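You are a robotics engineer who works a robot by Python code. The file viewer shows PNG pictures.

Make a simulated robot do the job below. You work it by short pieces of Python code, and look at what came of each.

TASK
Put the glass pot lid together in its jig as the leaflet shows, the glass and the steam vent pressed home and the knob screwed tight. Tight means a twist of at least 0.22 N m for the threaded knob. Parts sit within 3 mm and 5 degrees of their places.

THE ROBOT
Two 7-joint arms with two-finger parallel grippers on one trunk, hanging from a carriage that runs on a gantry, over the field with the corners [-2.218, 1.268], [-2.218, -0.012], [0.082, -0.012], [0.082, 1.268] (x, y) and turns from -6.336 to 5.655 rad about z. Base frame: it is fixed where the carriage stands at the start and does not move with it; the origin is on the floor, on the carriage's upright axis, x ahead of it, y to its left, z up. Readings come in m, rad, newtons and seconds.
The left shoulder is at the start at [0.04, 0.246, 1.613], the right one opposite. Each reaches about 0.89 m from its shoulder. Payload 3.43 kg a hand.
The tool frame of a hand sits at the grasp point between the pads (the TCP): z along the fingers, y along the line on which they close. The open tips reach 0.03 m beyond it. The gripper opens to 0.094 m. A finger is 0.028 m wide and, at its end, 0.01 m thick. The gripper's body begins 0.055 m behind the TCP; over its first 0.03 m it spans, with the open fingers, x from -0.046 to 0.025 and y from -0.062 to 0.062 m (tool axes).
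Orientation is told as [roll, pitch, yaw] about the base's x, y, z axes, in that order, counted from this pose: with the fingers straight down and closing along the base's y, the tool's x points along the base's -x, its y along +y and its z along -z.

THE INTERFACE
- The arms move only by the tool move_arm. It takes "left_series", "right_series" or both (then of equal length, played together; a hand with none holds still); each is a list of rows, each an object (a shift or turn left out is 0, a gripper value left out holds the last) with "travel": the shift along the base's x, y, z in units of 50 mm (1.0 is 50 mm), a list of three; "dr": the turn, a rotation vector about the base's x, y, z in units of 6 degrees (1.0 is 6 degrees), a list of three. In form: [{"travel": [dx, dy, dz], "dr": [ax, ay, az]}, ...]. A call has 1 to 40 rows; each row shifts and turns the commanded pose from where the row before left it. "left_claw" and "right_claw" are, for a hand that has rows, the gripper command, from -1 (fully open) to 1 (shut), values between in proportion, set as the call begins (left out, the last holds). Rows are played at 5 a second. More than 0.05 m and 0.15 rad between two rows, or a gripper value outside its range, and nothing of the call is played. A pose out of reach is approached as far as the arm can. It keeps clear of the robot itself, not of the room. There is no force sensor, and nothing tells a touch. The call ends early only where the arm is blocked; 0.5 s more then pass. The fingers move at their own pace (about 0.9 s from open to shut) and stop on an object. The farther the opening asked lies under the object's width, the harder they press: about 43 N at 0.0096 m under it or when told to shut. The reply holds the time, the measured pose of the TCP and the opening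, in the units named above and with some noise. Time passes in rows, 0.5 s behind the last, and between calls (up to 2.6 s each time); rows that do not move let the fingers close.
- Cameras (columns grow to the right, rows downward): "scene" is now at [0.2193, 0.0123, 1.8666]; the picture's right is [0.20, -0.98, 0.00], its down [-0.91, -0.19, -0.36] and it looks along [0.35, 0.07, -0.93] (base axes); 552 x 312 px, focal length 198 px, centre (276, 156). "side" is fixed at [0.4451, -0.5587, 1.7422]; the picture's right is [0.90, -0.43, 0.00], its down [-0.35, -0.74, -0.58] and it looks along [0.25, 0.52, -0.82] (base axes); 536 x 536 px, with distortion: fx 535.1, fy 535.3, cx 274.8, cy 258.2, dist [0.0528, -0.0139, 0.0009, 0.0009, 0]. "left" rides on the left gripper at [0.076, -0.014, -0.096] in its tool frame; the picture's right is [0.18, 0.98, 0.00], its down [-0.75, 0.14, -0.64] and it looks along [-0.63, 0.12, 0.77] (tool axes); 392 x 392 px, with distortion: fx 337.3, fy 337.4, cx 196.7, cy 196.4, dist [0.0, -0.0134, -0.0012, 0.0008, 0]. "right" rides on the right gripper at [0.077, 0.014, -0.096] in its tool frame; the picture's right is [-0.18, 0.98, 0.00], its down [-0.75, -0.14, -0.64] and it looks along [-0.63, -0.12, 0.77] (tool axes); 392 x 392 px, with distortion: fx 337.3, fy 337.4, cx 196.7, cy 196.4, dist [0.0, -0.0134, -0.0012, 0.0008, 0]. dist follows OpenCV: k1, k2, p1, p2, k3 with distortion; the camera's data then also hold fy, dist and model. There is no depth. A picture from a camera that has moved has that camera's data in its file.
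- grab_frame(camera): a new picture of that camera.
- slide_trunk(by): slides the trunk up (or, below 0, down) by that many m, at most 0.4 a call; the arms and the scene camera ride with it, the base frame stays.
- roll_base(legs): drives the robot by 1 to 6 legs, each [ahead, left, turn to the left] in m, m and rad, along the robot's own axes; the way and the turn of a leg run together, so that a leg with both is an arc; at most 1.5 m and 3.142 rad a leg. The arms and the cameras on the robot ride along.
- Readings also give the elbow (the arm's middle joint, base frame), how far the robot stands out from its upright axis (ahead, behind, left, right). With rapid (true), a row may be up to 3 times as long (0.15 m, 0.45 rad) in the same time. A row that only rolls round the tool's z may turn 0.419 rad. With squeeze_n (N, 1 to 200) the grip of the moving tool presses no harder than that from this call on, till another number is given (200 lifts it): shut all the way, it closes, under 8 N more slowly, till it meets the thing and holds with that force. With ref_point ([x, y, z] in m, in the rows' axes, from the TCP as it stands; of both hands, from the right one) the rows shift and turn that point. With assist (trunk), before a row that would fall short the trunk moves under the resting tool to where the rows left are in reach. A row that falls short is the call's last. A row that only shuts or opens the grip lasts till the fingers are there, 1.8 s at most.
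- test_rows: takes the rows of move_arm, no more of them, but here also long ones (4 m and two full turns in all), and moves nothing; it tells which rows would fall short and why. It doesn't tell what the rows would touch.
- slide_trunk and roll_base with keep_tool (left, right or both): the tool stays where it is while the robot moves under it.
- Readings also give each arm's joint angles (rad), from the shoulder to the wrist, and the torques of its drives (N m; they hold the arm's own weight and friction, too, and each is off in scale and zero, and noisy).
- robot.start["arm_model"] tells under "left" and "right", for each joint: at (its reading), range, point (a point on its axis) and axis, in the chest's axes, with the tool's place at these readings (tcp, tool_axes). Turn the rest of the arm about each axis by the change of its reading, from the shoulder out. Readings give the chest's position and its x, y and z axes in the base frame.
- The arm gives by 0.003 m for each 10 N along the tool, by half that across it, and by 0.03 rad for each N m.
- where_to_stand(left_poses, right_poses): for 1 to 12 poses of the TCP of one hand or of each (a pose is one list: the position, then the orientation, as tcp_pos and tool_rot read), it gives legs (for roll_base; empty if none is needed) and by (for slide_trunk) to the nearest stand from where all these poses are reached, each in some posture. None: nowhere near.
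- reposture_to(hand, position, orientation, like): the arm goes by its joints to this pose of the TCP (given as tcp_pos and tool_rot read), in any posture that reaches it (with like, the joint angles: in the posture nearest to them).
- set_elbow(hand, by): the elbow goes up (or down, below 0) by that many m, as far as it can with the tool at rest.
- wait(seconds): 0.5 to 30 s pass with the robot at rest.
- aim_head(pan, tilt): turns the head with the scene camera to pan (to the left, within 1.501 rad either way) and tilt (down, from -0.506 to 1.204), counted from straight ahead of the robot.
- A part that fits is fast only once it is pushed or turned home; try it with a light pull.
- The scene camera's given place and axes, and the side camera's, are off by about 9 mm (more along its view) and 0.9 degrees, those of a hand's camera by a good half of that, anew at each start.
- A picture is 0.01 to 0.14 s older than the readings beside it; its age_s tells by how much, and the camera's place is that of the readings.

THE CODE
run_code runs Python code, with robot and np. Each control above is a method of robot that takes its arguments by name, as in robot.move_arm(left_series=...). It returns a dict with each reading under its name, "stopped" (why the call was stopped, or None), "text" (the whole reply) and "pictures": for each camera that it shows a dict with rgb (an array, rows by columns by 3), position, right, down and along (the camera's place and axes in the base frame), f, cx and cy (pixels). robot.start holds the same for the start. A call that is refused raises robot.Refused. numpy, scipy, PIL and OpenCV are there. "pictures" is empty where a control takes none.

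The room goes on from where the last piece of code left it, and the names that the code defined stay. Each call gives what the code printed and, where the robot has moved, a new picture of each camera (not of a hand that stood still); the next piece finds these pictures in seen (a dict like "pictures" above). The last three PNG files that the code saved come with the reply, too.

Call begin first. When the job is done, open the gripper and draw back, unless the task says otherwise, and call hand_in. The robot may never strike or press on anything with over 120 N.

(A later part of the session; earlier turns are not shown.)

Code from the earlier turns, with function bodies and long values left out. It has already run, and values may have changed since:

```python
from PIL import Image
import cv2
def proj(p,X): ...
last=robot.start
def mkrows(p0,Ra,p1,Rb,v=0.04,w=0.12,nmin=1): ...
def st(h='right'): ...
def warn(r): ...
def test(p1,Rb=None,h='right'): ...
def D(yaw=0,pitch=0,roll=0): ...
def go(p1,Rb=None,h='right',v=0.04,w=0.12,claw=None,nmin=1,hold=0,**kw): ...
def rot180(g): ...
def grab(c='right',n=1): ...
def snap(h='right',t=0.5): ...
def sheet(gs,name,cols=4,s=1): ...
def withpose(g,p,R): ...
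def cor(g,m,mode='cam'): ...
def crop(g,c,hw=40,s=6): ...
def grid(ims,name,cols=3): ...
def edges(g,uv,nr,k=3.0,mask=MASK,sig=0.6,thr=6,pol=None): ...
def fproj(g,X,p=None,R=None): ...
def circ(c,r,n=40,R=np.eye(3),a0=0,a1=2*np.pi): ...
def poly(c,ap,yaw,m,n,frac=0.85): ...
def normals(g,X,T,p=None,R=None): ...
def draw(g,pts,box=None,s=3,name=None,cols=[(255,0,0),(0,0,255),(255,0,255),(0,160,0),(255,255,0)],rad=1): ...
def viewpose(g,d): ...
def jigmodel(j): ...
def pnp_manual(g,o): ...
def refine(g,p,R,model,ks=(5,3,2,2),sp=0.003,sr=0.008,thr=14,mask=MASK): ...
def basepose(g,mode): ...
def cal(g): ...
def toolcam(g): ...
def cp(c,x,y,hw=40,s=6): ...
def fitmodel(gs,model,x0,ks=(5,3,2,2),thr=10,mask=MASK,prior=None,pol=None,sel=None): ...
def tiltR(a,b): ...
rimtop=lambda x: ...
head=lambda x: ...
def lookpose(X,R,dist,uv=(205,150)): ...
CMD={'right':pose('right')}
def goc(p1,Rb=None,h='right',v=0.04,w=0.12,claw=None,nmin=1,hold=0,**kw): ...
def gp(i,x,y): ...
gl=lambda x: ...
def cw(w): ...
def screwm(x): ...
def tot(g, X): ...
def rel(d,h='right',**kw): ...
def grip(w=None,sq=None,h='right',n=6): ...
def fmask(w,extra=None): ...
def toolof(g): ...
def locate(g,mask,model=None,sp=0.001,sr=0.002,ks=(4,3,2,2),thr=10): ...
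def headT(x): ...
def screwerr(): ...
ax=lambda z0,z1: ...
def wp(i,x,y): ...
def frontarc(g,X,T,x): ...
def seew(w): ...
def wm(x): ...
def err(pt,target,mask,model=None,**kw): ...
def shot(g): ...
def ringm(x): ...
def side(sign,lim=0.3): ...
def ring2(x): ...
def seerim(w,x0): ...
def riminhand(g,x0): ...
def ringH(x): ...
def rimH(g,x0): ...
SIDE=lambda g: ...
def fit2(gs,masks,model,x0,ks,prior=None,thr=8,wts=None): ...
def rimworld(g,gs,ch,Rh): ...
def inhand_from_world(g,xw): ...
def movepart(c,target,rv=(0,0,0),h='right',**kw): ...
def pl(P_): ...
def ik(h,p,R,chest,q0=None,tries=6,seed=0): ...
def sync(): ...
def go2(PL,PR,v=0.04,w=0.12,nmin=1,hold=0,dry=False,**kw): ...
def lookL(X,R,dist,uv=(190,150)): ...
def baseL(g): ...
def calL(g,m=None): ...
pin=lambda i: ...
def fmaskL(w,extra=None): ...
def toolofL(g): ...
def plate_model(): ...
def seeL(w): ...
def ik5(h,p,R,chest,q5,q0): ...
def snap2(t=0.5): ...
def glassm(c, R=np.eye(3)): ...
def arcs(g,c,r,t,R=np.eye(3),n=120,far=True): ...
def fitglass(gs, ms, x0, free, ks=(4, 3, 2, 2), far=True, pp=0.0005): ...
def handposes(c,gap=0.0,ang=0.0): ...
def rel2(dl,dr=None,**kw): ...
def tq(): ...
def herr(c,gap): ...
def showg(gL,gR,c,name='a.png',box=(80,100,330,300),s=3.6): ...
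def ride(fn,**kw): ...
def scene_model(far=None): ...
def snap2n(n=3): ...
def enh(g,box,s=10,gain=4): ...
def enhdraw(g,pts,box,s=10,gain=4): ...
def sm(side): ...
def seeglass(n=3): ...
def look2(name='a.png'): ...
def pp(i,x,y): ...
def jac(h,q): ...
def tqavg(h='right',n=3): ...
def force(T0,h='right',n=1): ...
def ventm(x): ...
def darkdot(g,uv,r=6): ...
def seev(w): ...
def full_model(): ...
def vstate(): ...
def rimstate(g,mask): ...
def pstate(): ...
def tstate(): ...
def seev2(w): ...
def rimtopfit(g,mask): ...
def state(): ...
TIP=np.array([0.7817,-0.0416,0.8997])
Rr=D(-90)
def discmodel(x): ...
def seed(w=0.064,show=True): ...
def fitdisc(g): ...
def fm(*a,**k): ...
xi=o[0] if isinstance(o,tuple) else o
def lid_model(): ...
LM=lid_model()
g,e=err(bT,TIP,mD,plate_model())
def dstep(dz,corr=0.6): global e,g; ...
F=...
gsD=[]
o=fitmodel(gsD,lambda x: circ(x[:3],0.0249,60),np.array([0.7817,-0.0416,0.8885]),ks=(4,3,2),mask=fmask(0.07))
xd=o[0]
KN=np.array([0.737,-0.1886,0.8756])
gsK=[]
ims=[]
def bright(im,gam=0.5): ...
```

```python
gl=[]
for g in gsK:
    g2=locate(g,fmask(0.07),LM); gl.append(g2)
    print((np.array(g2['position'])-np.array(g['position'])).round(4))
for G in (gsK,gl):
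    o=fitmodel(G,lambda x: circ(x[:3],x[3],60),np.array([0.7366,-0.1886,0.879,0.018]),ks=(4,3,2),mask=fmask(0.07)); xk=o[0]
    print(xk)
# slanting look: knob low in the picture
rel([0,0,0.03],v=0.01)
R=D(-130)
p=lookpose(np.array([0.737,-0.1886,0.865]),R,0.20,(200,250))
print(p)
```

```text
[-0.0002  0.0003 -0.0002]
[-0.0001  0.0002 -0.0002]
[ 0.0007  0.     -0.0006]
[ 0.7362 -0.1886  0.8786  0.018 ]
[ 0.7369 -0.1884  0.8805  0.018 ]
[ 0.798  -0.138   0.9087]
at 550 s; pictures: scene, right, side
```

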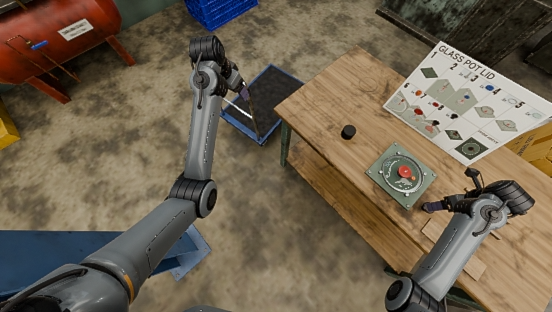

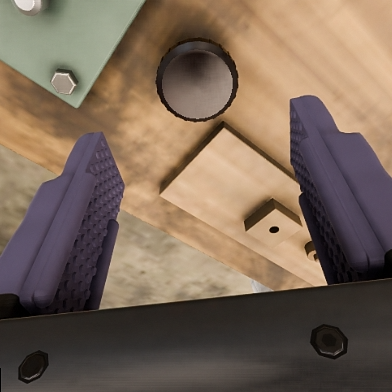

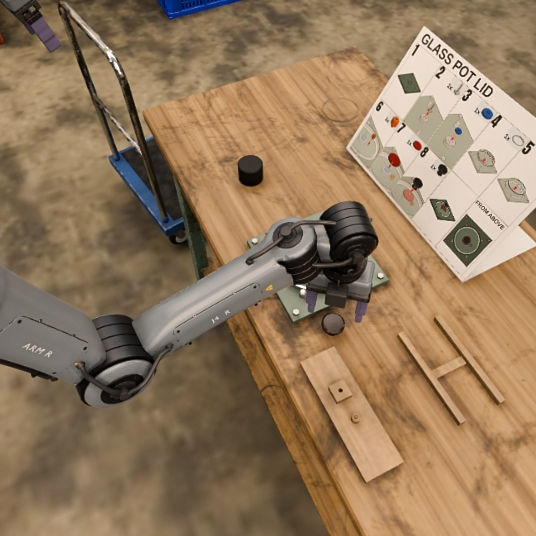

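```python
p=lookpose(np.array([0.737,-0.1886,0.865]),R,0.245,(200,255)); print(p)
goc(np.r_[p[:2],0.958],R,v=0.012)
goc(p,R,v=0.008)
g=locate(cal(snap()),fmask(0.07),LM); gS=g
c=np.array([0.7366,-0.1885,0])
def rings(g,prof,c): return [proj(g,circ(c+[0,0,z],r,40)[0]) for z,r in prof]
uv=np.ravel(proj(g,c+[0,0,0.865]))
box=(int(uv[0])-45,int(uv[1])-45,int(uv[0])+45,int(uv[1])+45)
a=draw(g,rings(g,[(0.8795,0.018),(0.875,0.021),(0.870,0.021),(0.851,0.012)],c),box,8)
b=bright(draw(g,[],box,8),0.45)
grid([a,b],'a.png',2)
```

```text
[ 0.8258 -0.1146  0.9355]
at 555 s; pictures: scene, right, side, a.png
```

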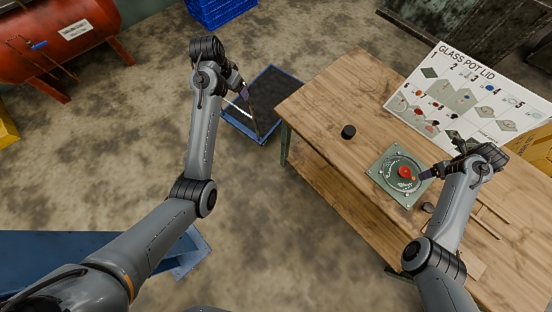

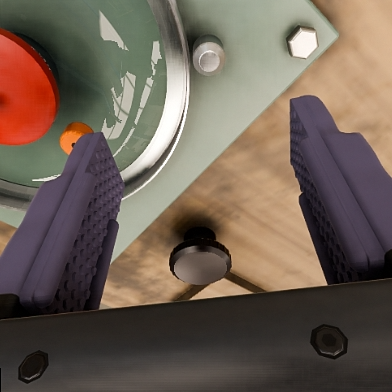

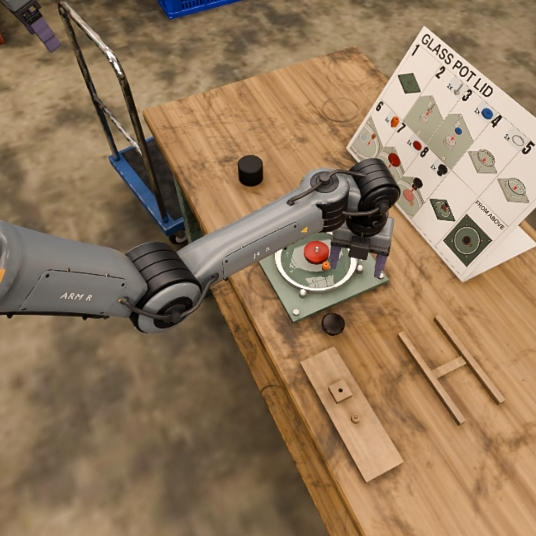

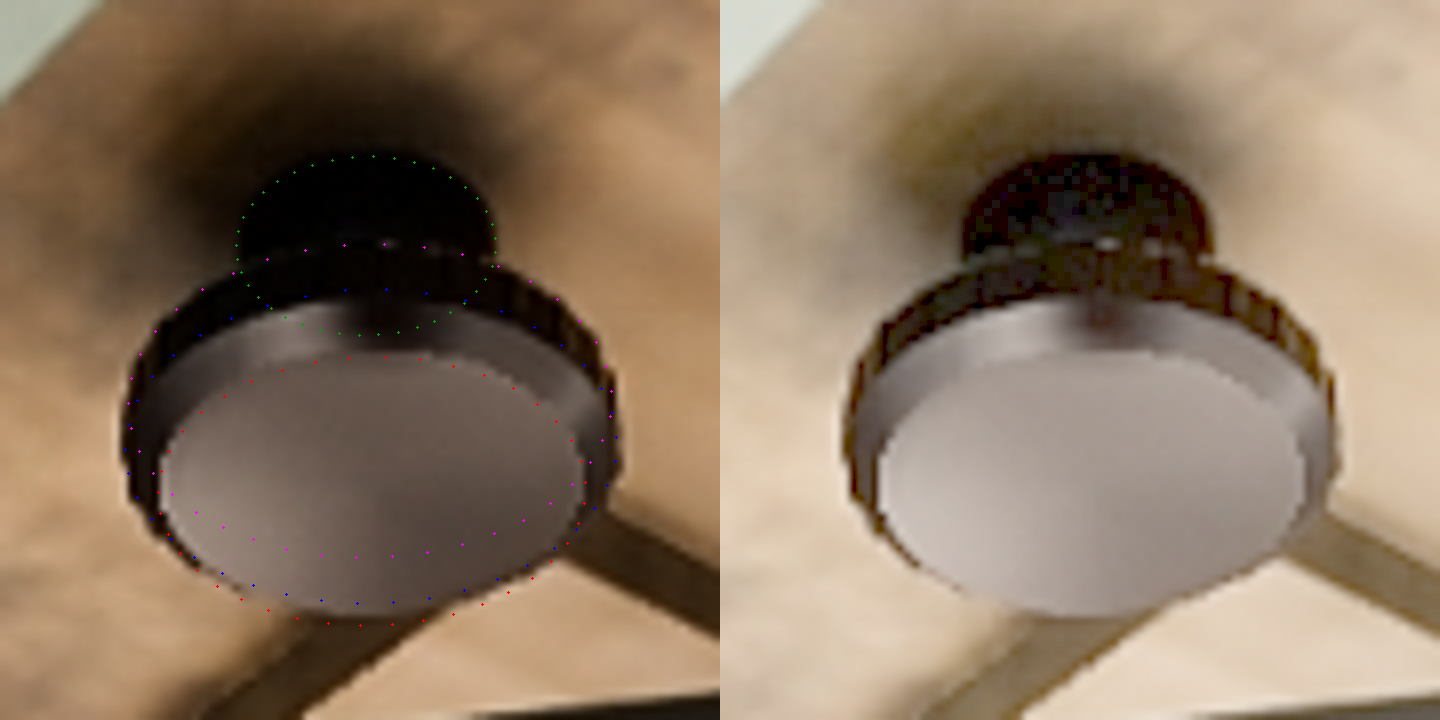

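```python
KT=np.array([0.7366,-0.1885,0.8787])
R0=D(0)
rel([0,0,0.025],v=0.01)
goc(np.array([KT[0],KT[1],0.96]),R0,v=0.015,claw=cw(0.06))
goc(np.array([KT[0],KT[1],0.925]),R0,v=0.008)
kT=np.array([0,-0.0004,0.014])
def seek(w=0.06,x0=None,show=True):
    g=cal(snap()); gt=toolcam(g)
    x0=tot(g,KT) if x0 is None else x0
    # near half of outline + top circle
    def m(x):
        a=circ(x[:3],0.018,60)
        return a
    o=fitmodel([gt],m,np.array(x0),ks=(5,3,2),mask=fmask(w),thr=6); x=o[0]
    p,R=toolof(g)
    print('knob top in tool',(x*1000).round(2),'world',(p+R@x).round(4))
    if show:
        uv=np.ravel(proj(gt,x)); box=(int(uv[0])-80,int(uv[1])-80,int(uv[0])+80,int(uv[1])+70)
        a=bright(draw(gt,[proj(gt,circ(x,0.018,40)[0]),proj(gt,circ(x+[0,0,0.003],0.021,40)[0]),proj(gt,circ(x+[0,0,0.0087],0.0213,40)[0])],box,6),0.6)
        Image.fromarray(a).save('a.png')
    return g,x
g,x=seek()
```

```text
knob top in tool [-2.65  2.87 41.57] world [ 0.7344 -0.1882  0.8835]
at 562 s; pictures: scene, right, side, a.png
```

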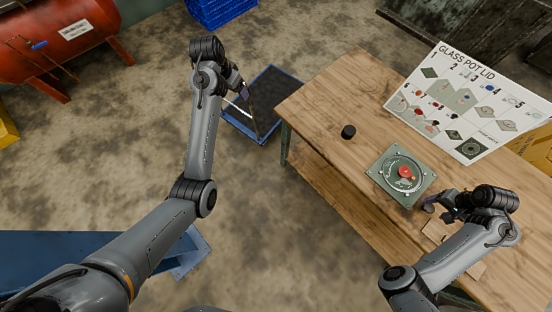

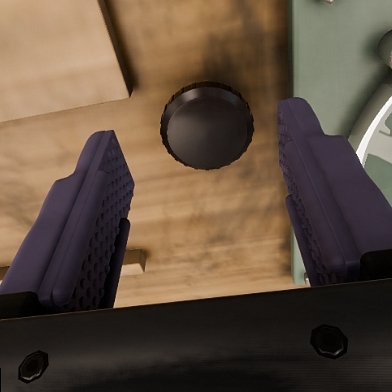

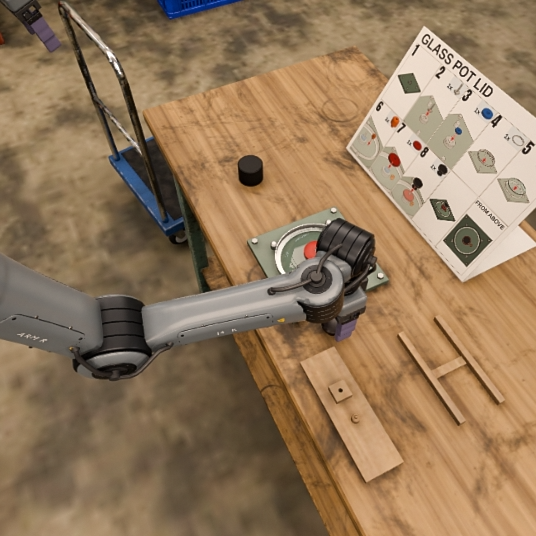

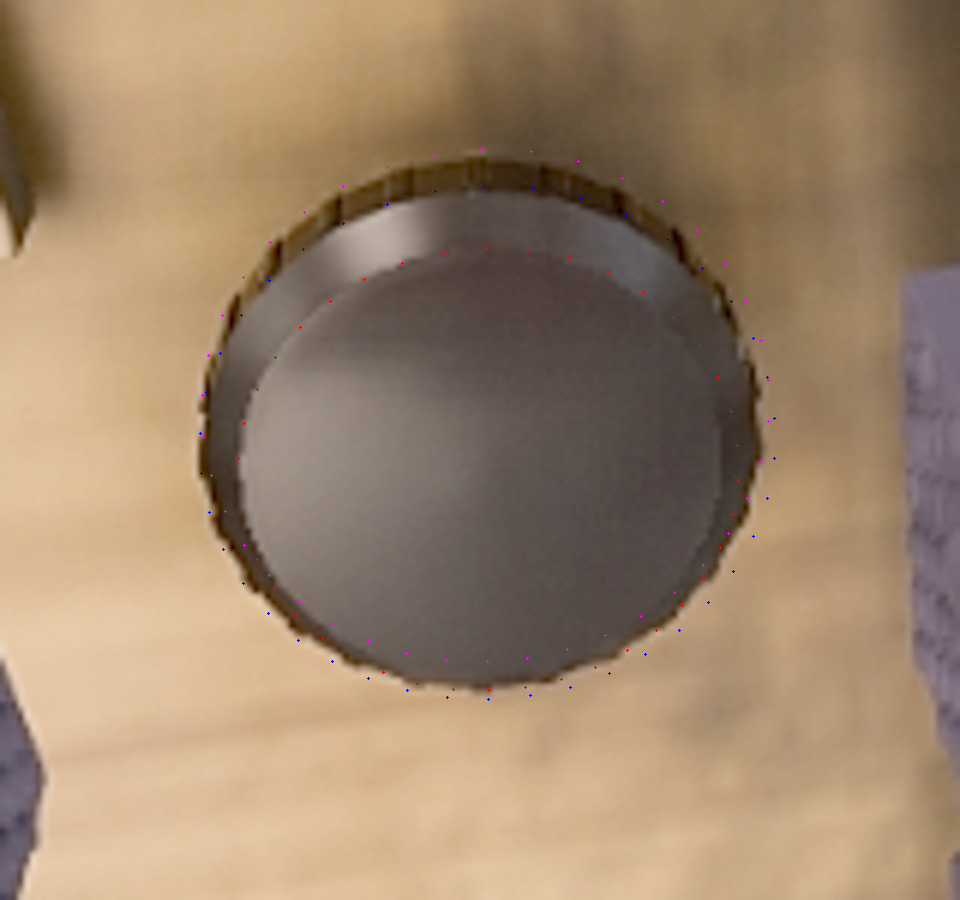

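```python
from scipy.spatial.transform import Rotation as Ro
PROF=[(0.0,0.018),(0.003,0.0211),(0.0085,0.0211)]
def kmodel(gt,x0,top=True):
    rings_=[circ(np.array([0,0,z]),r,72) for z,r in PROF]
    X=np.vstack([a[0] for a in rings_]);T=np.vstack([a[1] for a in rings_])
    uv=proj(gt,X+x0[:3])
    idx=cv2.convexHull(uv.astype(np.float32),returnPoints=False).ravel()
    if top:
        # the top circle, where it is well inside the outline
        hull=uv[idx].astype(np.float32)
        ins=[i for i in range(72) if cv2.pointPolygonTest(hull,tuple(map(float,uv[i])),True)>4.5]
        idx=np.r_[idx,ins].astype(int)
    X=X[idx];T=T[idx]
    def m(x):
        Rm=np.eye(3) if len(x)==3 else Ro.from_rotvec([x[3],x[4],0]).as_matrix()
        return X@Rm.T+x[:3],T@Rm.T
    return m
def seek(w=0.06,x0=None,show=True,g=None,top=True):
    g=cal(snap()) if g is None else g
    gt=toolcam(g)
    x=np.array(tot(g,KT) if x0 is None else x0)
    for ks in [(5,3),(3,2,2)]:
        x=fitmodel([gt],kmodel(gt,x,top),x,ks=ks,mask=fmask(w),thr=6)[0]
    p,R=toolof(g)
    print('knob top in tool',(x*1000).round(2),'world',(p+R@x).round(4))
    if show:
        uv=np.ravel(proj(gt,x)); box=(int(uv[0])-85,int(uv[1])-80,int(uv[0])+85,int(uv[1])+70)
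        a=bright(draw(gt,[proj(gt,kmodel(gt,x)(x)[0])],box,6),0.6)
        Image.fromarray(a).save('a.png')
    return g,x
g,x=seek(show=False)
goc(CMD['right'][0],Rr,v=0.01)
g,x=seek()
```

```text
knob top in tool [-4.75  2.11 46.35] world [ 0.7364 -0.1889  0.8786]
knob top in tool [ 2.55  2.77 46.66] world [ 0.7366 -0.1882  0.8791]
at 567 s; pictures: scene, right, side, a.png
```

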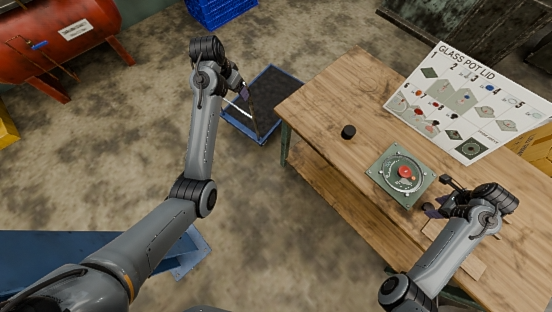

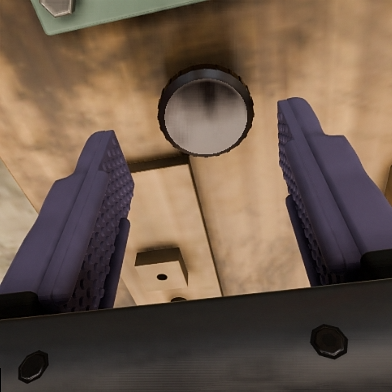

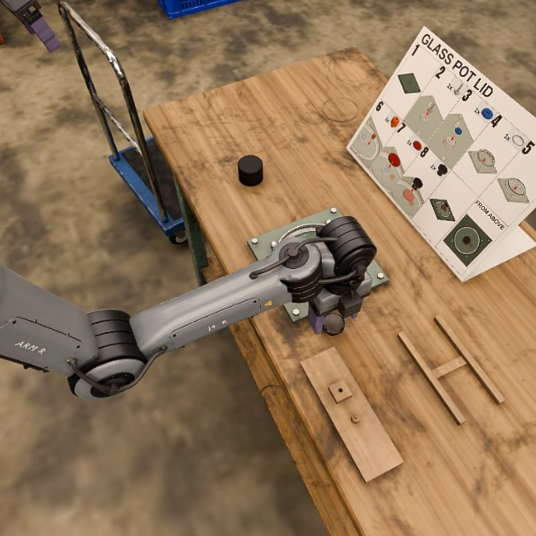

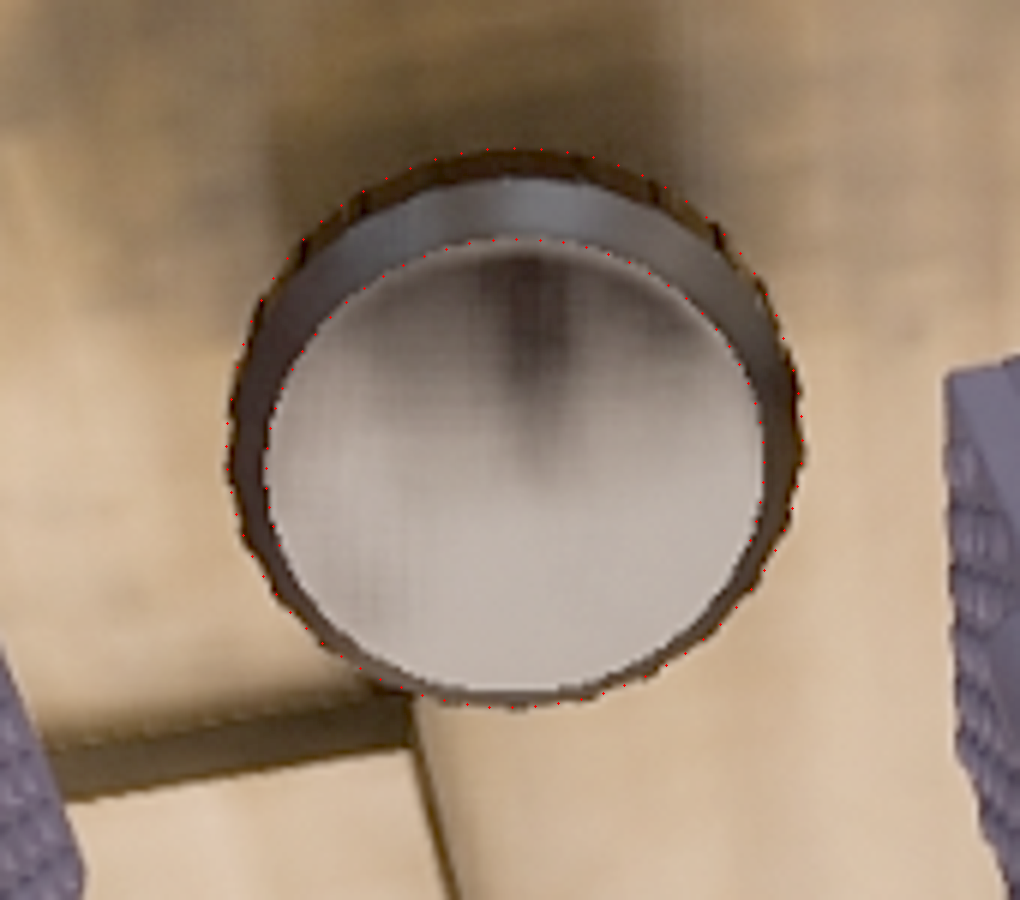

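```python
d=Rr@(x-kT)
rel(d+[0,0,0.018],v=0.005)
g,x=seek(show=False)
rel(Rr@(x-kT)+[0,0,0.003],v=0.004)
g,x=seek(show=False)
rel(Rr@(x-kT),v=0.002)
g,x=seek()
st('right')
```

```text
knob top in tool [ 0.55 -0.67 31.66] world [ 0.7367 -0.1897  0.878 ]
knob top in tool [-0.35  0.45 16.85] world [ 0.7366 -0.1886  0.8796]
knob top in tool [ 0.52 -0.09 13.82] world [ 0.7369 -0.1885  0.8786]
right t 571.8 p [ 0.7372 -0.1883  0.8921] rpy [  0.    0.1 -90.2] w 0.064 q [0.208, 0.15, 0.614, 1.388, 0.016, -1.641, 1.553] elb [0.3744, -0.1851, 1.0881] chest [0.0827, -0.0074, 1.409]
at 572 s; pictures: scene, right, side, a.png
```

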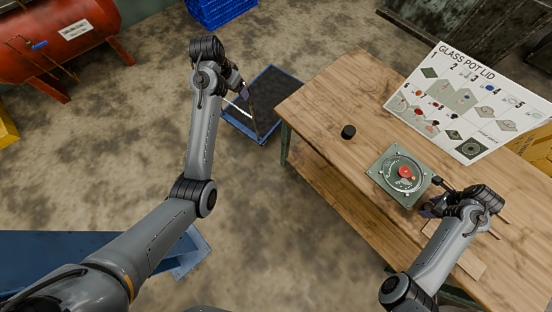

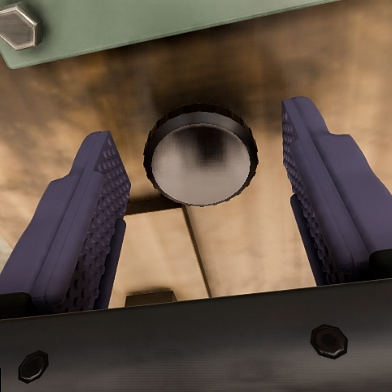

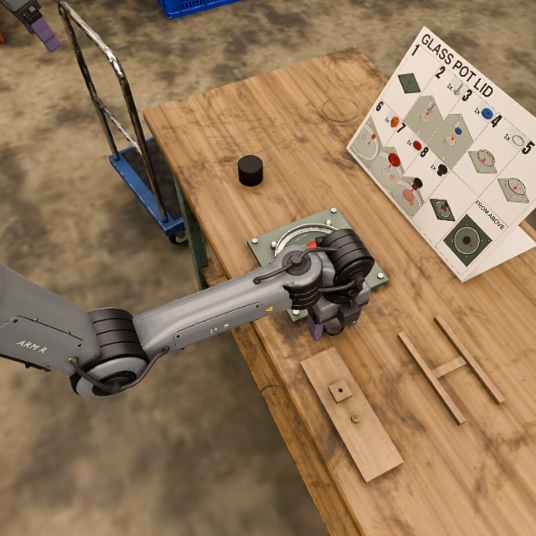

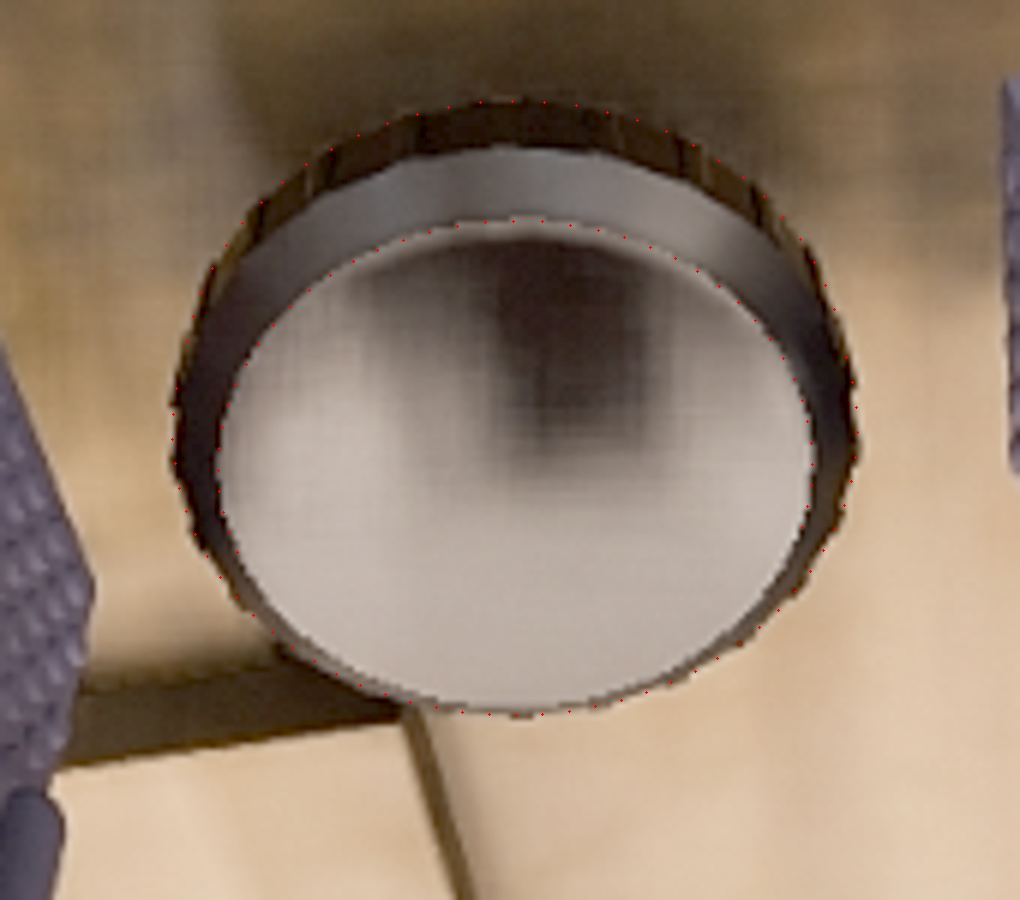

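```python
robot.wait(seconds=0.5); snap(); st('right')
T0=tqavg()
grip(None,25,n=9)
g,x=seek(0.042,show=False)
print(force(T0))
rel([0,0,0.02],v=0.004)
g,x=seek(0.042,x0=x)
gt=toolcam(g)
x5=fitmodel([gt],kmodel(gt,x),np.r_[x,0,0],ks=(3,2,2),mask=fmask(0.042),thr=6)[0]
print((x5[:3]*1000).round(2),np.degrees(x5[3:]).round(1))
```

```text
right t 572.9 p [ 0.7372 -0.1883  0.892 ] rpy [  0.    0.1 -90.2] w 0.0602 q [0.208, 0.15, 0.614, 1.388, 0.016, -1.641, 1.553] elb [0.3744, -0.1851, 1.0881] chest [0.0827, -0.0074, 1.409]
width 0.0398
knob top in tool [ 0.68 -0.55 13.6 ] world [ 0.7365 -0.1884  0.8788]
(array([-0.1917,  0.4642,  0.1183]), array([ 0.56  ,  0.02  , -0.1033, -0.3867, -0.06  , -0.0833,  0.0167]))
knob top in tool [ 0.69 -0.56 13.55] world [ 0.7361 -0.1879  0.8998]
[ 0.41 -0.54 14.1 ] [ 0.5 -0.8]
at 580 s; pictures: scene, right, side, a.png
```

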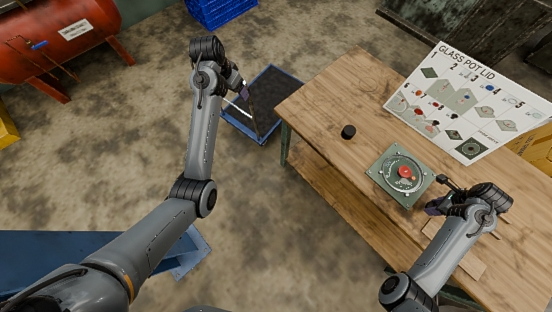

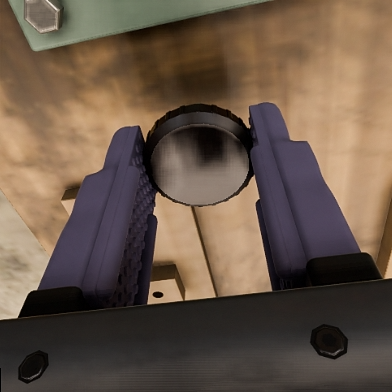

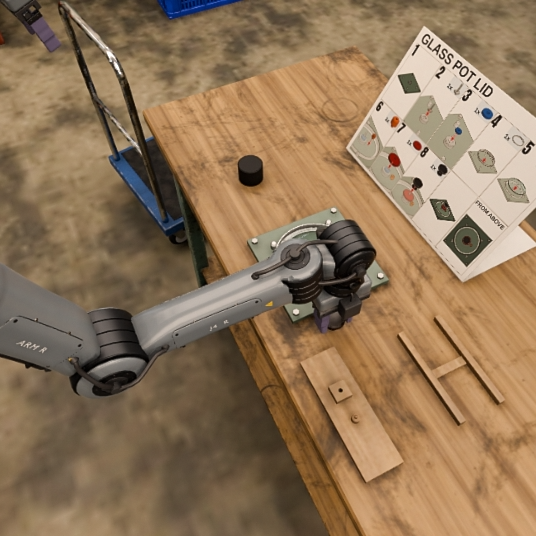

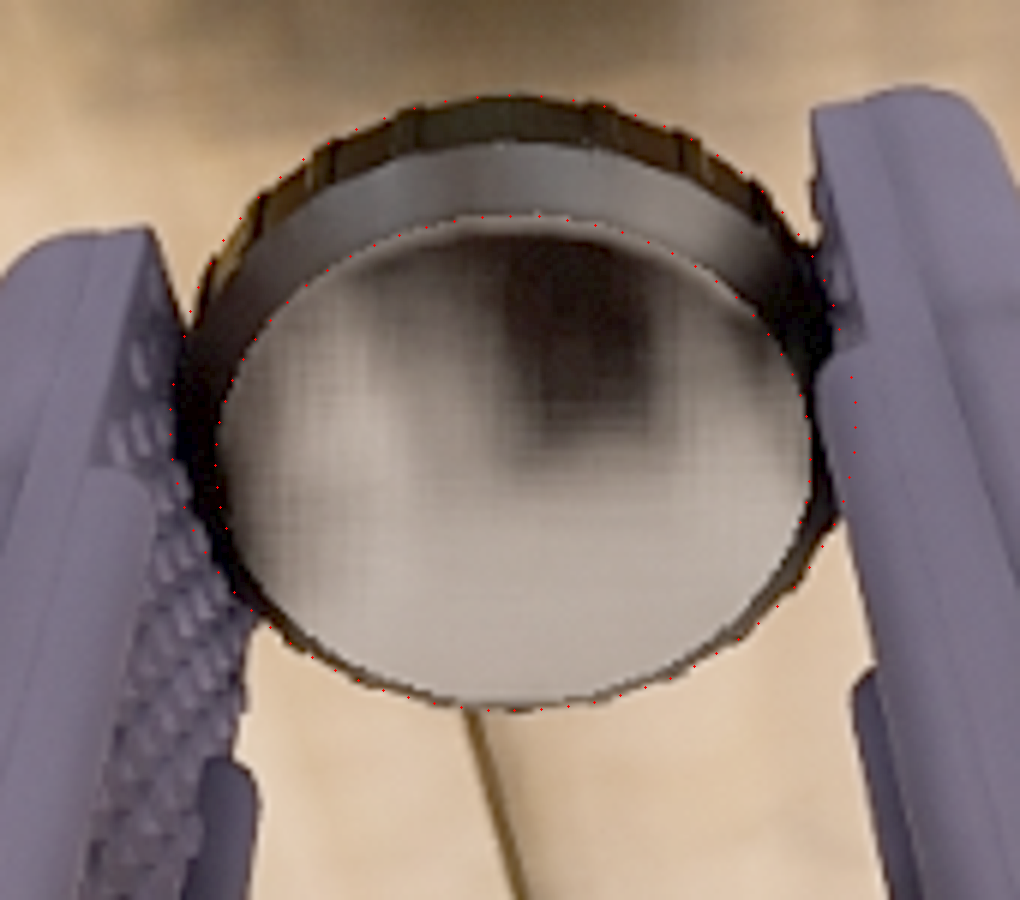

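```python
kb=np.array([0.0006,-0.00055,0.0414])  # knob bottom in tool
TIP=np.array([0.7817,-0.0417,0.9000])
rel([0,0,0.06],v=0.01)
pk=TIP-R0@kb
off=np.array([0.003,0.002,0])
goc(np.r_[(pk+off)[:2],0.972],R0,v=0.012)
goc(pk+off+[0,0,0.012],R0,v=0.005)
g=cal(snap()); gt=toolcam(g)
mK=fmask(0.042).copy()
uv=np.vstack([proj(gt,circ(x+[0,0,z],0.0235,48)[0]) for z in (0,0.009)]+[proj(gt,circ(x+[0,0,0.028],0.014,48)[0])])
cv2.fillConvexPoly(mK,cv2.convexHull(uv.astype(np.int32)),0)
def lid_model2():
    a=plate_model(); 
    keep=np.linalg.norm(a[0][:,:2]-TIP[:2],axis=1)>0.04   # the socket is now hidden by the disc
    b=circ(xi[:3],xi[3],120); c=circ(xd,0.0249,48,a0=0,a1=2*np.pi)
    return np.vstack([a[0][keep],b[0]]),np.vstack([a[1][keep],b[1]])
LM=lid_model2()
g,e=err(kb,TIP,mK,LM)
st('right')
draw(g,[fproj(g,LM[0]),proj(g,TIP[None])],(0,0,392,280),3,'a.png');
```

```text
err mm [-1.27  0.78 11.07] rpy [ 0.49 -0.1  -0.2 ] fit 0.06 60 read-cmd [-5.  -2.6 -0.3] vis-cmd [-4.3 -1.6 -0.9] tq [18.12, 6.17, 0.04, 9.7]
right t 587.2 p [ 0.7803 -0.0417  0.9531] rpy [ 0.5 -0.1 -0.2] w 0.0398 q [0.478, 0.15, 0.469, 1.208, -0.578, -1.721, 0.714] elb [0.438, -0.1323, 1.1241] chest [0.0824, -0.0066, 1.4075]
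at 587 s; pictures: scene, right, side, a.png
```

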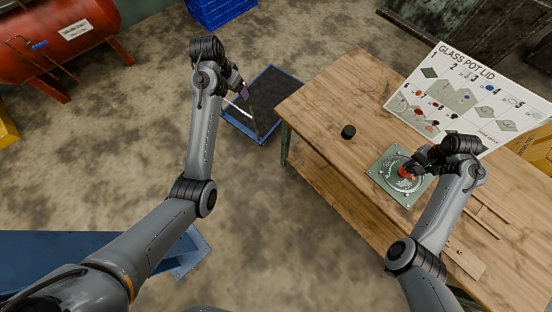

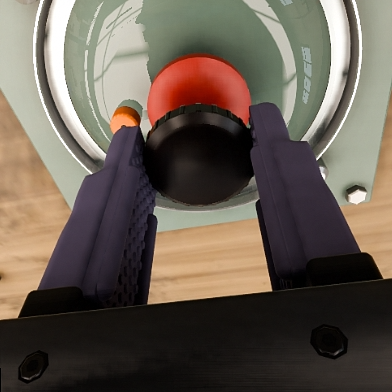

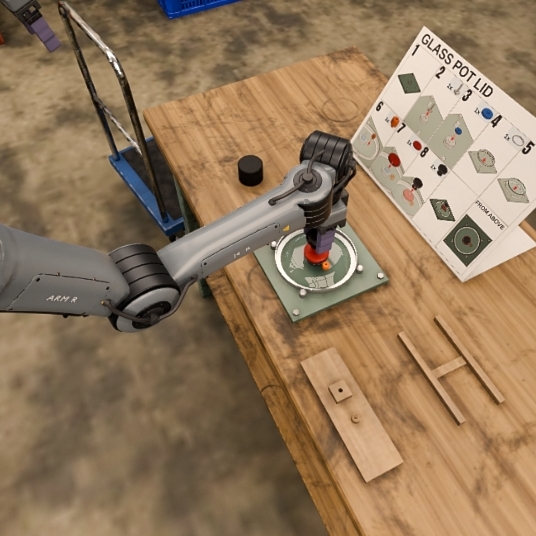

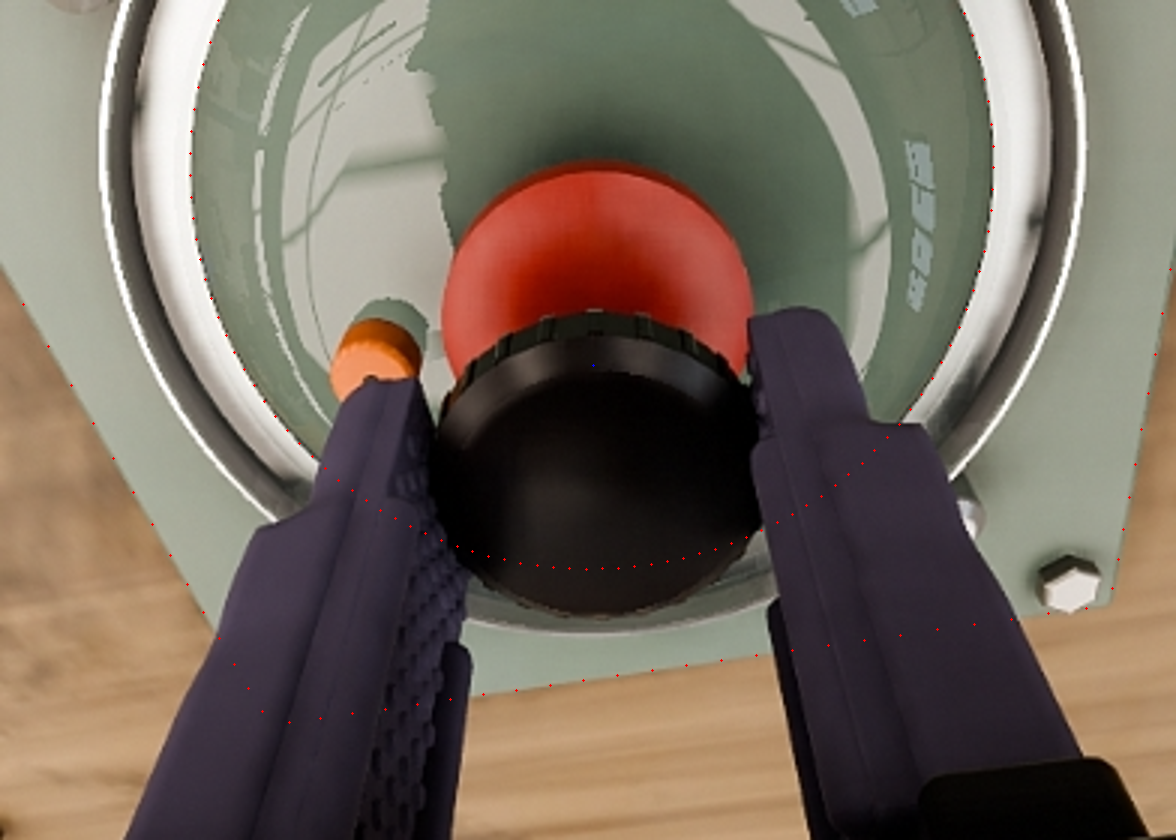

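```python
rel([-e[0],-e[1],0],v=0.002)
def tq_(n=6):
    L=[]
    for i in range(n):
        r=robot.wait(seconds=0.5) if False else None
        L.append(tqavg(n=1))
    return np.mean(L,0),np.std(L,0)
def turn(yaw,d=(0,0,0),w=0.1):
    p,R=CMD['right']
    ax=p+R@kb
    R2=D(yaw)
    goc(ax-R2@kb+np.array(d,float),R2,v=0.002,w=w)
base={}
for yaw in [0,-30,-60,-90,-120]:
    turn(yaw)
    g,e=err(kb,TIP,mK,LM)
    m,s=tq_(5); base[yaw]=m
    print(yaw,'tq',m.round(2),'sd7',s[6].round(3),'j7',round(last['right_joint angles'][6],3) if 'right_joint angles' in last else list(last.keys()))
```

```text
err mm [-0.26 -0.26 10.75] rpy [ 0.5  -0.12 -0.17] fit 0.08 59 read-cmd [-3.7 -3.5 -1.8] vis-cmd [-4.6 -1.8 -1.3] tq [17.89, 6.46, -0.34, 9.72]
0 tq [18.36  6.42 -0.16  9.37  0.    0.02 -0.01] sd7 0.019 j7 0.712
err mm [ 0.56 -1.06 11.  ] rpy [  0.28   0.13 -29.85] fit 0.09 53 read-cmd [-4.3 -3.4 -1.5] vis-cmd [-3.7 -2.5 -1. ] tq [18.58, 6.68, -0.26, 9.79]
-30 tq [18.21  6.25  0.22  9.69 -0.   -0.01 -0.03] sd7 0.015 j7 1.03
err mm [ 1.26 -0.69 11.37] rpy [  0.27  -0.15 -60.14] fit 0.08 52 read-cmd [-3.1 -1.4  0.3] vis-cmd [-3.2 -1.9 -0.6] tq [18.41, 5.94, 0.13, 9.52]
-60 tq [18.12  6.26  0.39  9.68 -0.04  0.02 -0.01] sd7 0.034 j7 1.353
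err mm [ 0.94 -2.5  11.6 ] rpy [  0.26   0.15 -90.18] fit 0.09 57 read-cmd [-3.1 -4.5 -0.7] vis-cmd [-3.5 -3.8 -0.4] tq [17.91, 6.06, 0.88, 9.54]
-90 tq [18.21  5.98  0.52  9.43 -0.02  0.06 -0.  ] sd7 0.033 j7 1.674
err mm [ 0.67 -2.18 11.4 ] rpy [   0.22    0.1  -119.89] fit 0.09 55 read-cmd [-2.8 -3.2 -1.2] vis-cmd [-3.8 -3.4 -0.6] tq [18.73, 6.23, 0.57, 9.32]
-120 tq [18.52  6.09  0.74  9.51 -0.01  0.02 -0.05] sd7 0.03 j7 1.998
at 609 s; pictures: scene, right, side
```

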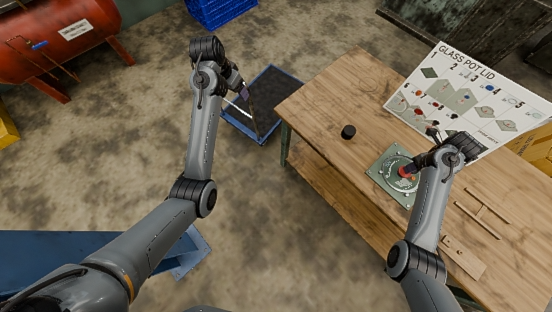

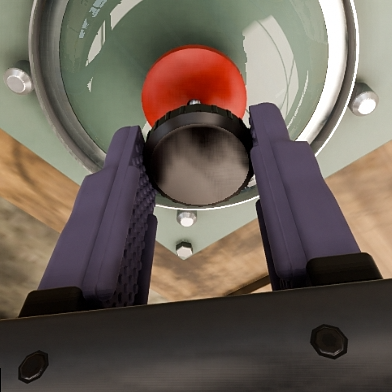

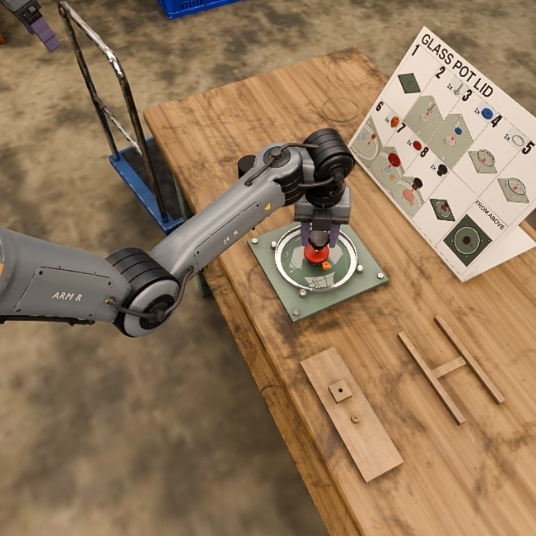

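```python
turn(0)
g,e=err(kb,TIP,mK,LM)
rel([-e[0],-e[1],-(e[2]-0.005)],v=0.002)
g,e=err(kb,TIP,mK,LM)
rel([-0.8*e[0],-0.8*e[1],-(e[2]-0.002)],v=0.0015)
g,e=err(kb,TIP,mK,LM)
T0=tqavg(n=4); print(T0.round(2))
_,x=seek(0.042,x0=x,g=g,top=False)
st('right')
```

```text
err mm [ 0.08 -0.36 11.7 ] rpy [ 0.3  -0.09 -0.16] fit 0.07 58 read-cmd [-3.7 -2.  -0.4] vis-cmd [-4.3 -1.8 -0.3] tq [17.68, 6.65, -0.03, 9.65]
err mm [0.17 0.86 5.  ] rpy [ 0.35 -0.11 -0.15] fit 0.07 57 read-cmd [-3.6 -2.4 -0.8] vis-cmd [-4.1 -1.  -0.3] tq [18.11, 5.79, 0.16, 9.81]
err mm [0.34 0.61 1.75] rpy [ 0.32 -0.09 -0.17] fit 0.08 55 read-cmd [-4.3 -1.3 -0.8] vis-cmd [-3.8 -0.5 -0.5] tq [18.31, 7.21, 0.17, 9.63]
[18.27  6.44  0.24  9.76 -0.05  0.04 -0.04]
knob top in tool [ 0.46 -0.55 14.  ] world [ 0.7821 -0.0412  0.9292]
right t 619.7 p [ 0.7821 -0.0416  0.943 ] rpy [ 0.2 -0.1 -0.2] w 0.0398 q [0.464, 0.159, 0.428, 1.196, -0.44, -1.691, 0.613] elb [0.4386, -0.1365, 1.1244] chest [0.0824, -0.0066, 1.4075]
at 620 s; pictures: scene, right, side, a.png
```

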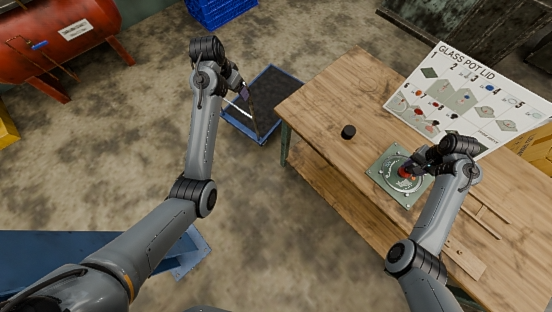

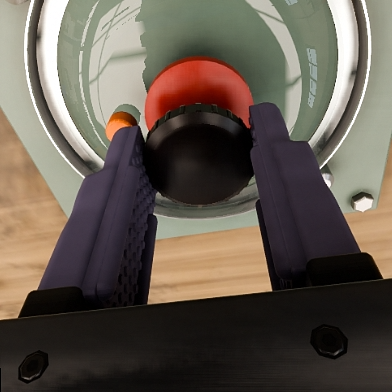

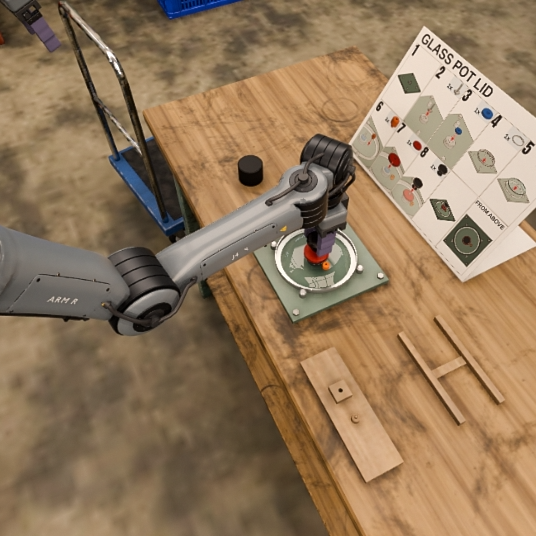

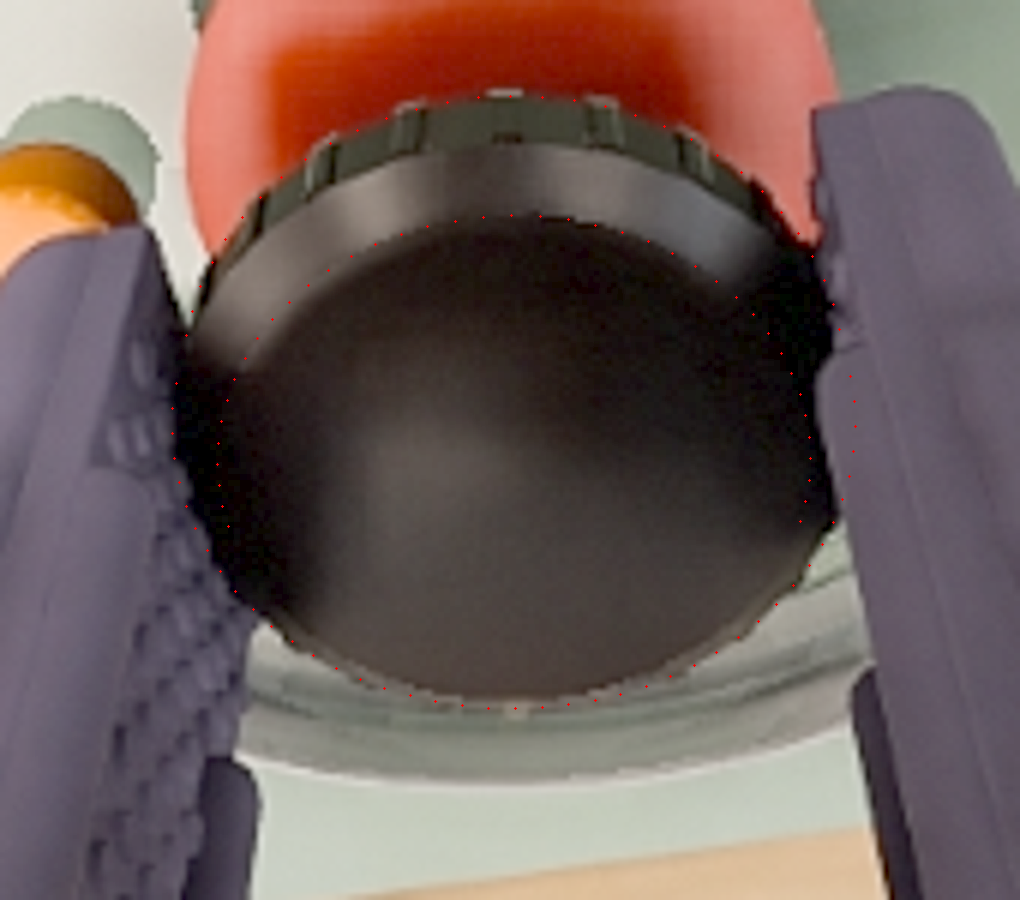

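```python
kx0=x.copy()
def kstep(dz,corr=0.7):
    global e,g
    rel([-corr*e[0],-corr*e[1],dz],v=0.001)
    return kstate()
def kstate(n=2):
    global e,g
    g,e=err(kb,TIP,mK,LM)
    F,dT=force(T0,n=n); print('   F',F.round(1),'t7',round(dT[6],3))
    seek(0.042,x0=kx0,g=g,top=False,show=False)
    return F
F=kstep(-0.0012)
for i in range(7):
    F=kstep(-0.0013,0.6)
    if F[2]<-2.5: break
```

```text
err mm [ 0.31 -0.96  0.43] rpy [ 0.3  -0.11 -0.17] fit 0.1 54 read-cmd [-3.3 -2.2 -0.2] vis-cmd [-3.6 -1.6 -0.7] tq [17.93, 6.63, 0.03, 9.06]
   F [-0.1  0.2 -0.3] t7 0.04
knob top in tool [ 0.53 -0.54 13.87] world [ 0.782  -0.0428  0.928 ]
err mm [-0.45 -0.31 -0.8 ] rpy [ 0.31 -0.07 -0.15] fit 0.09 53 read-cmd [-3.3 -2.5 -0.5] vis-cmd [-4.1 -1.6 -0.6] tq [17.92, 6.24, 0.34, 9.59]
   F [ 0.1  0.1 -0.4] t7 -0.03
knob top in tool [ 0.48 -0.55 13.97] world [ 0.7813 -0.0422  0.9266]
err mm [ 0.27  0.37 -1.8 ] rpy [ 0.32 -0.11 -0.19] fit 0.08 54 read-cmd [-3.5 -3.1 -0.5] vis-cmd [-3.7 -1.1 -0.3] tq [18.11, 6.14, 0.06, 9.2]
   F [ 0.   0.3 -0.5] t7 0.035
knob top in tool [ 0.46 -0.54 14.  ] world [ 0.7821 -0.0415  0.9256]
err mm [-0.13 -0.04 -3.19] rpy [ 0.3  -0.04 -0.19] fit 0.08 53 read-cmd [-4.4 -2.7 -0.6] vis-cmd [-3.9 -1.3 -0.4] tq [19.07, 6.53, 0.11, 9.7]
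   F [ 0.2 -0.2 -0. ] t7 0.03
knob top in tool [ 0.59 -0.53 13.75] world [ 0.7816 -0.0419  0.9245]
err mm [ 0.11  0.05 -3.41] rpy [ 0.31 -0.02 -0.18] fit 0.09 53 read-cmd [-4.2 -2.6  0.5] vis-cmd [-3.7 -1.2  0.7] tq [16.92, 6.06, 0.23, 8.97]
   F [ 0.1 -0.3 -3.3] t7 0.045
knob top in tool [ 0.53 -0.52 13.87] world [ 0.7819 -0.0418  0.9241]
at 630 s; pictures: scene, right, side
```

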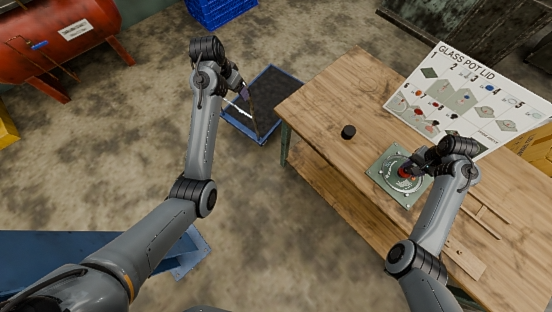

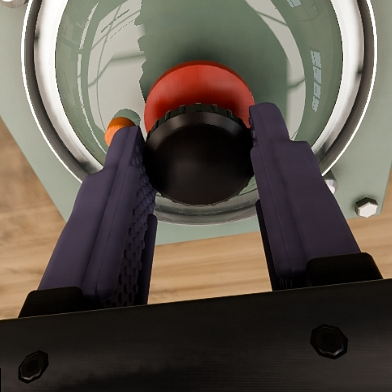

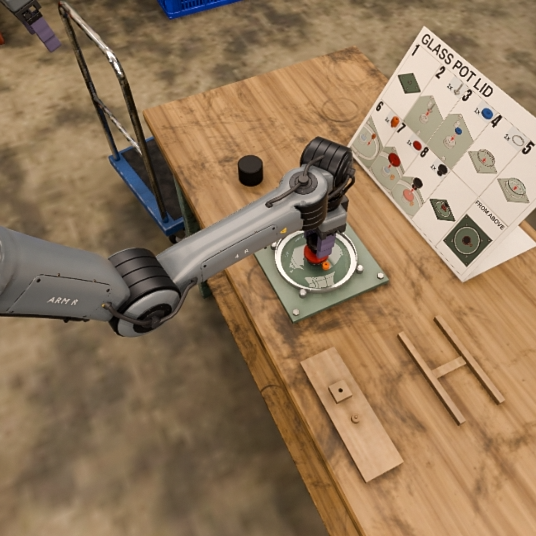

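```python
T00=T0.copy()
ys=np.array([0,-30,-60,-90,-120]); BT=np.array([base[y] for y in ys])
def Tb(yaw):
    return T00+np.array([np.interp(-yaw,-ys,BT[:,j]-BT[0,j]) for j in range(7)])
log=[]
def kstate(yaw,n=3):
    global e,g
    g,e=err(kb,TIP,mK,LM)
    F,dT=force(Tb(yaw),n=n)
    t7=dT[6]+Tb(yaw)[6]
    print('   yaw',yaw,'F',F.round(1),'t7 raw',round(t7,3))
    seek(0.042,x0=kx0,g=g,top=False,show=False)
    log.append((yaw,e.copy(),F,t7))
    return F,t7
F=np.array([0,0,-3.3])
for yaw in [-30,-60,-90,-120]:
    dz=-np.clip((4.5+F[2])*0.0003+0.0002,-0.0005,0.0012)
    turn(yaw,(-0.0002,0.00045,dz),w=0.08)
    F,t7=kstate(yaw)
    if abs(t7)>0.2: break
```

```text
err mm [ 0.26 -0.25 -3.63] rpy [  0.32   0.01 -30.36] fit 0.07 53 read-cmd [-4.1 -3.2  1. ] vis-cmd [-3.5 -1.9  1. ] tq [16.98, 6.31, 0.04, 8.91]
   yaw -30 F [ 1.9  0.7 -4.3] t7 raw -0.003
knob top in tool [ 0.69 -0.55 13.5 ] world [ 0.7818 -0.042   0.9243]
err mm [ 0.16 -0.2  -3.66] rpy [  0.17  -0.36 -60.14] fit 0.08 50 read-cmd [-4.2 -2.7  1.1] vis-cmd [-3.5 -2.   1.3] tq [16.43, 4.15, 0.29, 8.3]
   yaw -60 F [-1.   1.3 -3.3] t7 raw 0.013
knob top in tool [ 0.49 -0.57 13.97] world [ 0.7817 -0.0419  0.9238]
err mm [ 0.24 -0.32 -3.73] rpy [  0.15  -0.31 -90.59] fit 0.11 51 read-cmd [-3.7 -2.8  1.6] vis-cmd [-3.1 -2.5  1.8] tq [16.19, 4.22, 0.61, 7.79]
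   yaw -90 F [-0.2  1.6 -5.7] t7 raw 0.003
knob top in tool [ 0.5  -0.55 13.92] world [ 0.7819 -0.042   0.9237]
err mm [-0.06 -0.29 -3.98] rpy [   0.71    0.   -120.3 ] fit 0.09 53 read-cmd [-3.8 -3.1  1.3] vis-cmd [-3.5 -2.9  1.4] tq [15.92, 3.69, 0.58, 7.75]
   yaw -120 F [-2.   1.1 -5.3] t7 raw 0.027
knob top in tool [ 0.65 -0.54 13.63] world [ 0.7814 -0.0418  0.9238]
at 645 s; pictures: scene, right, side
```

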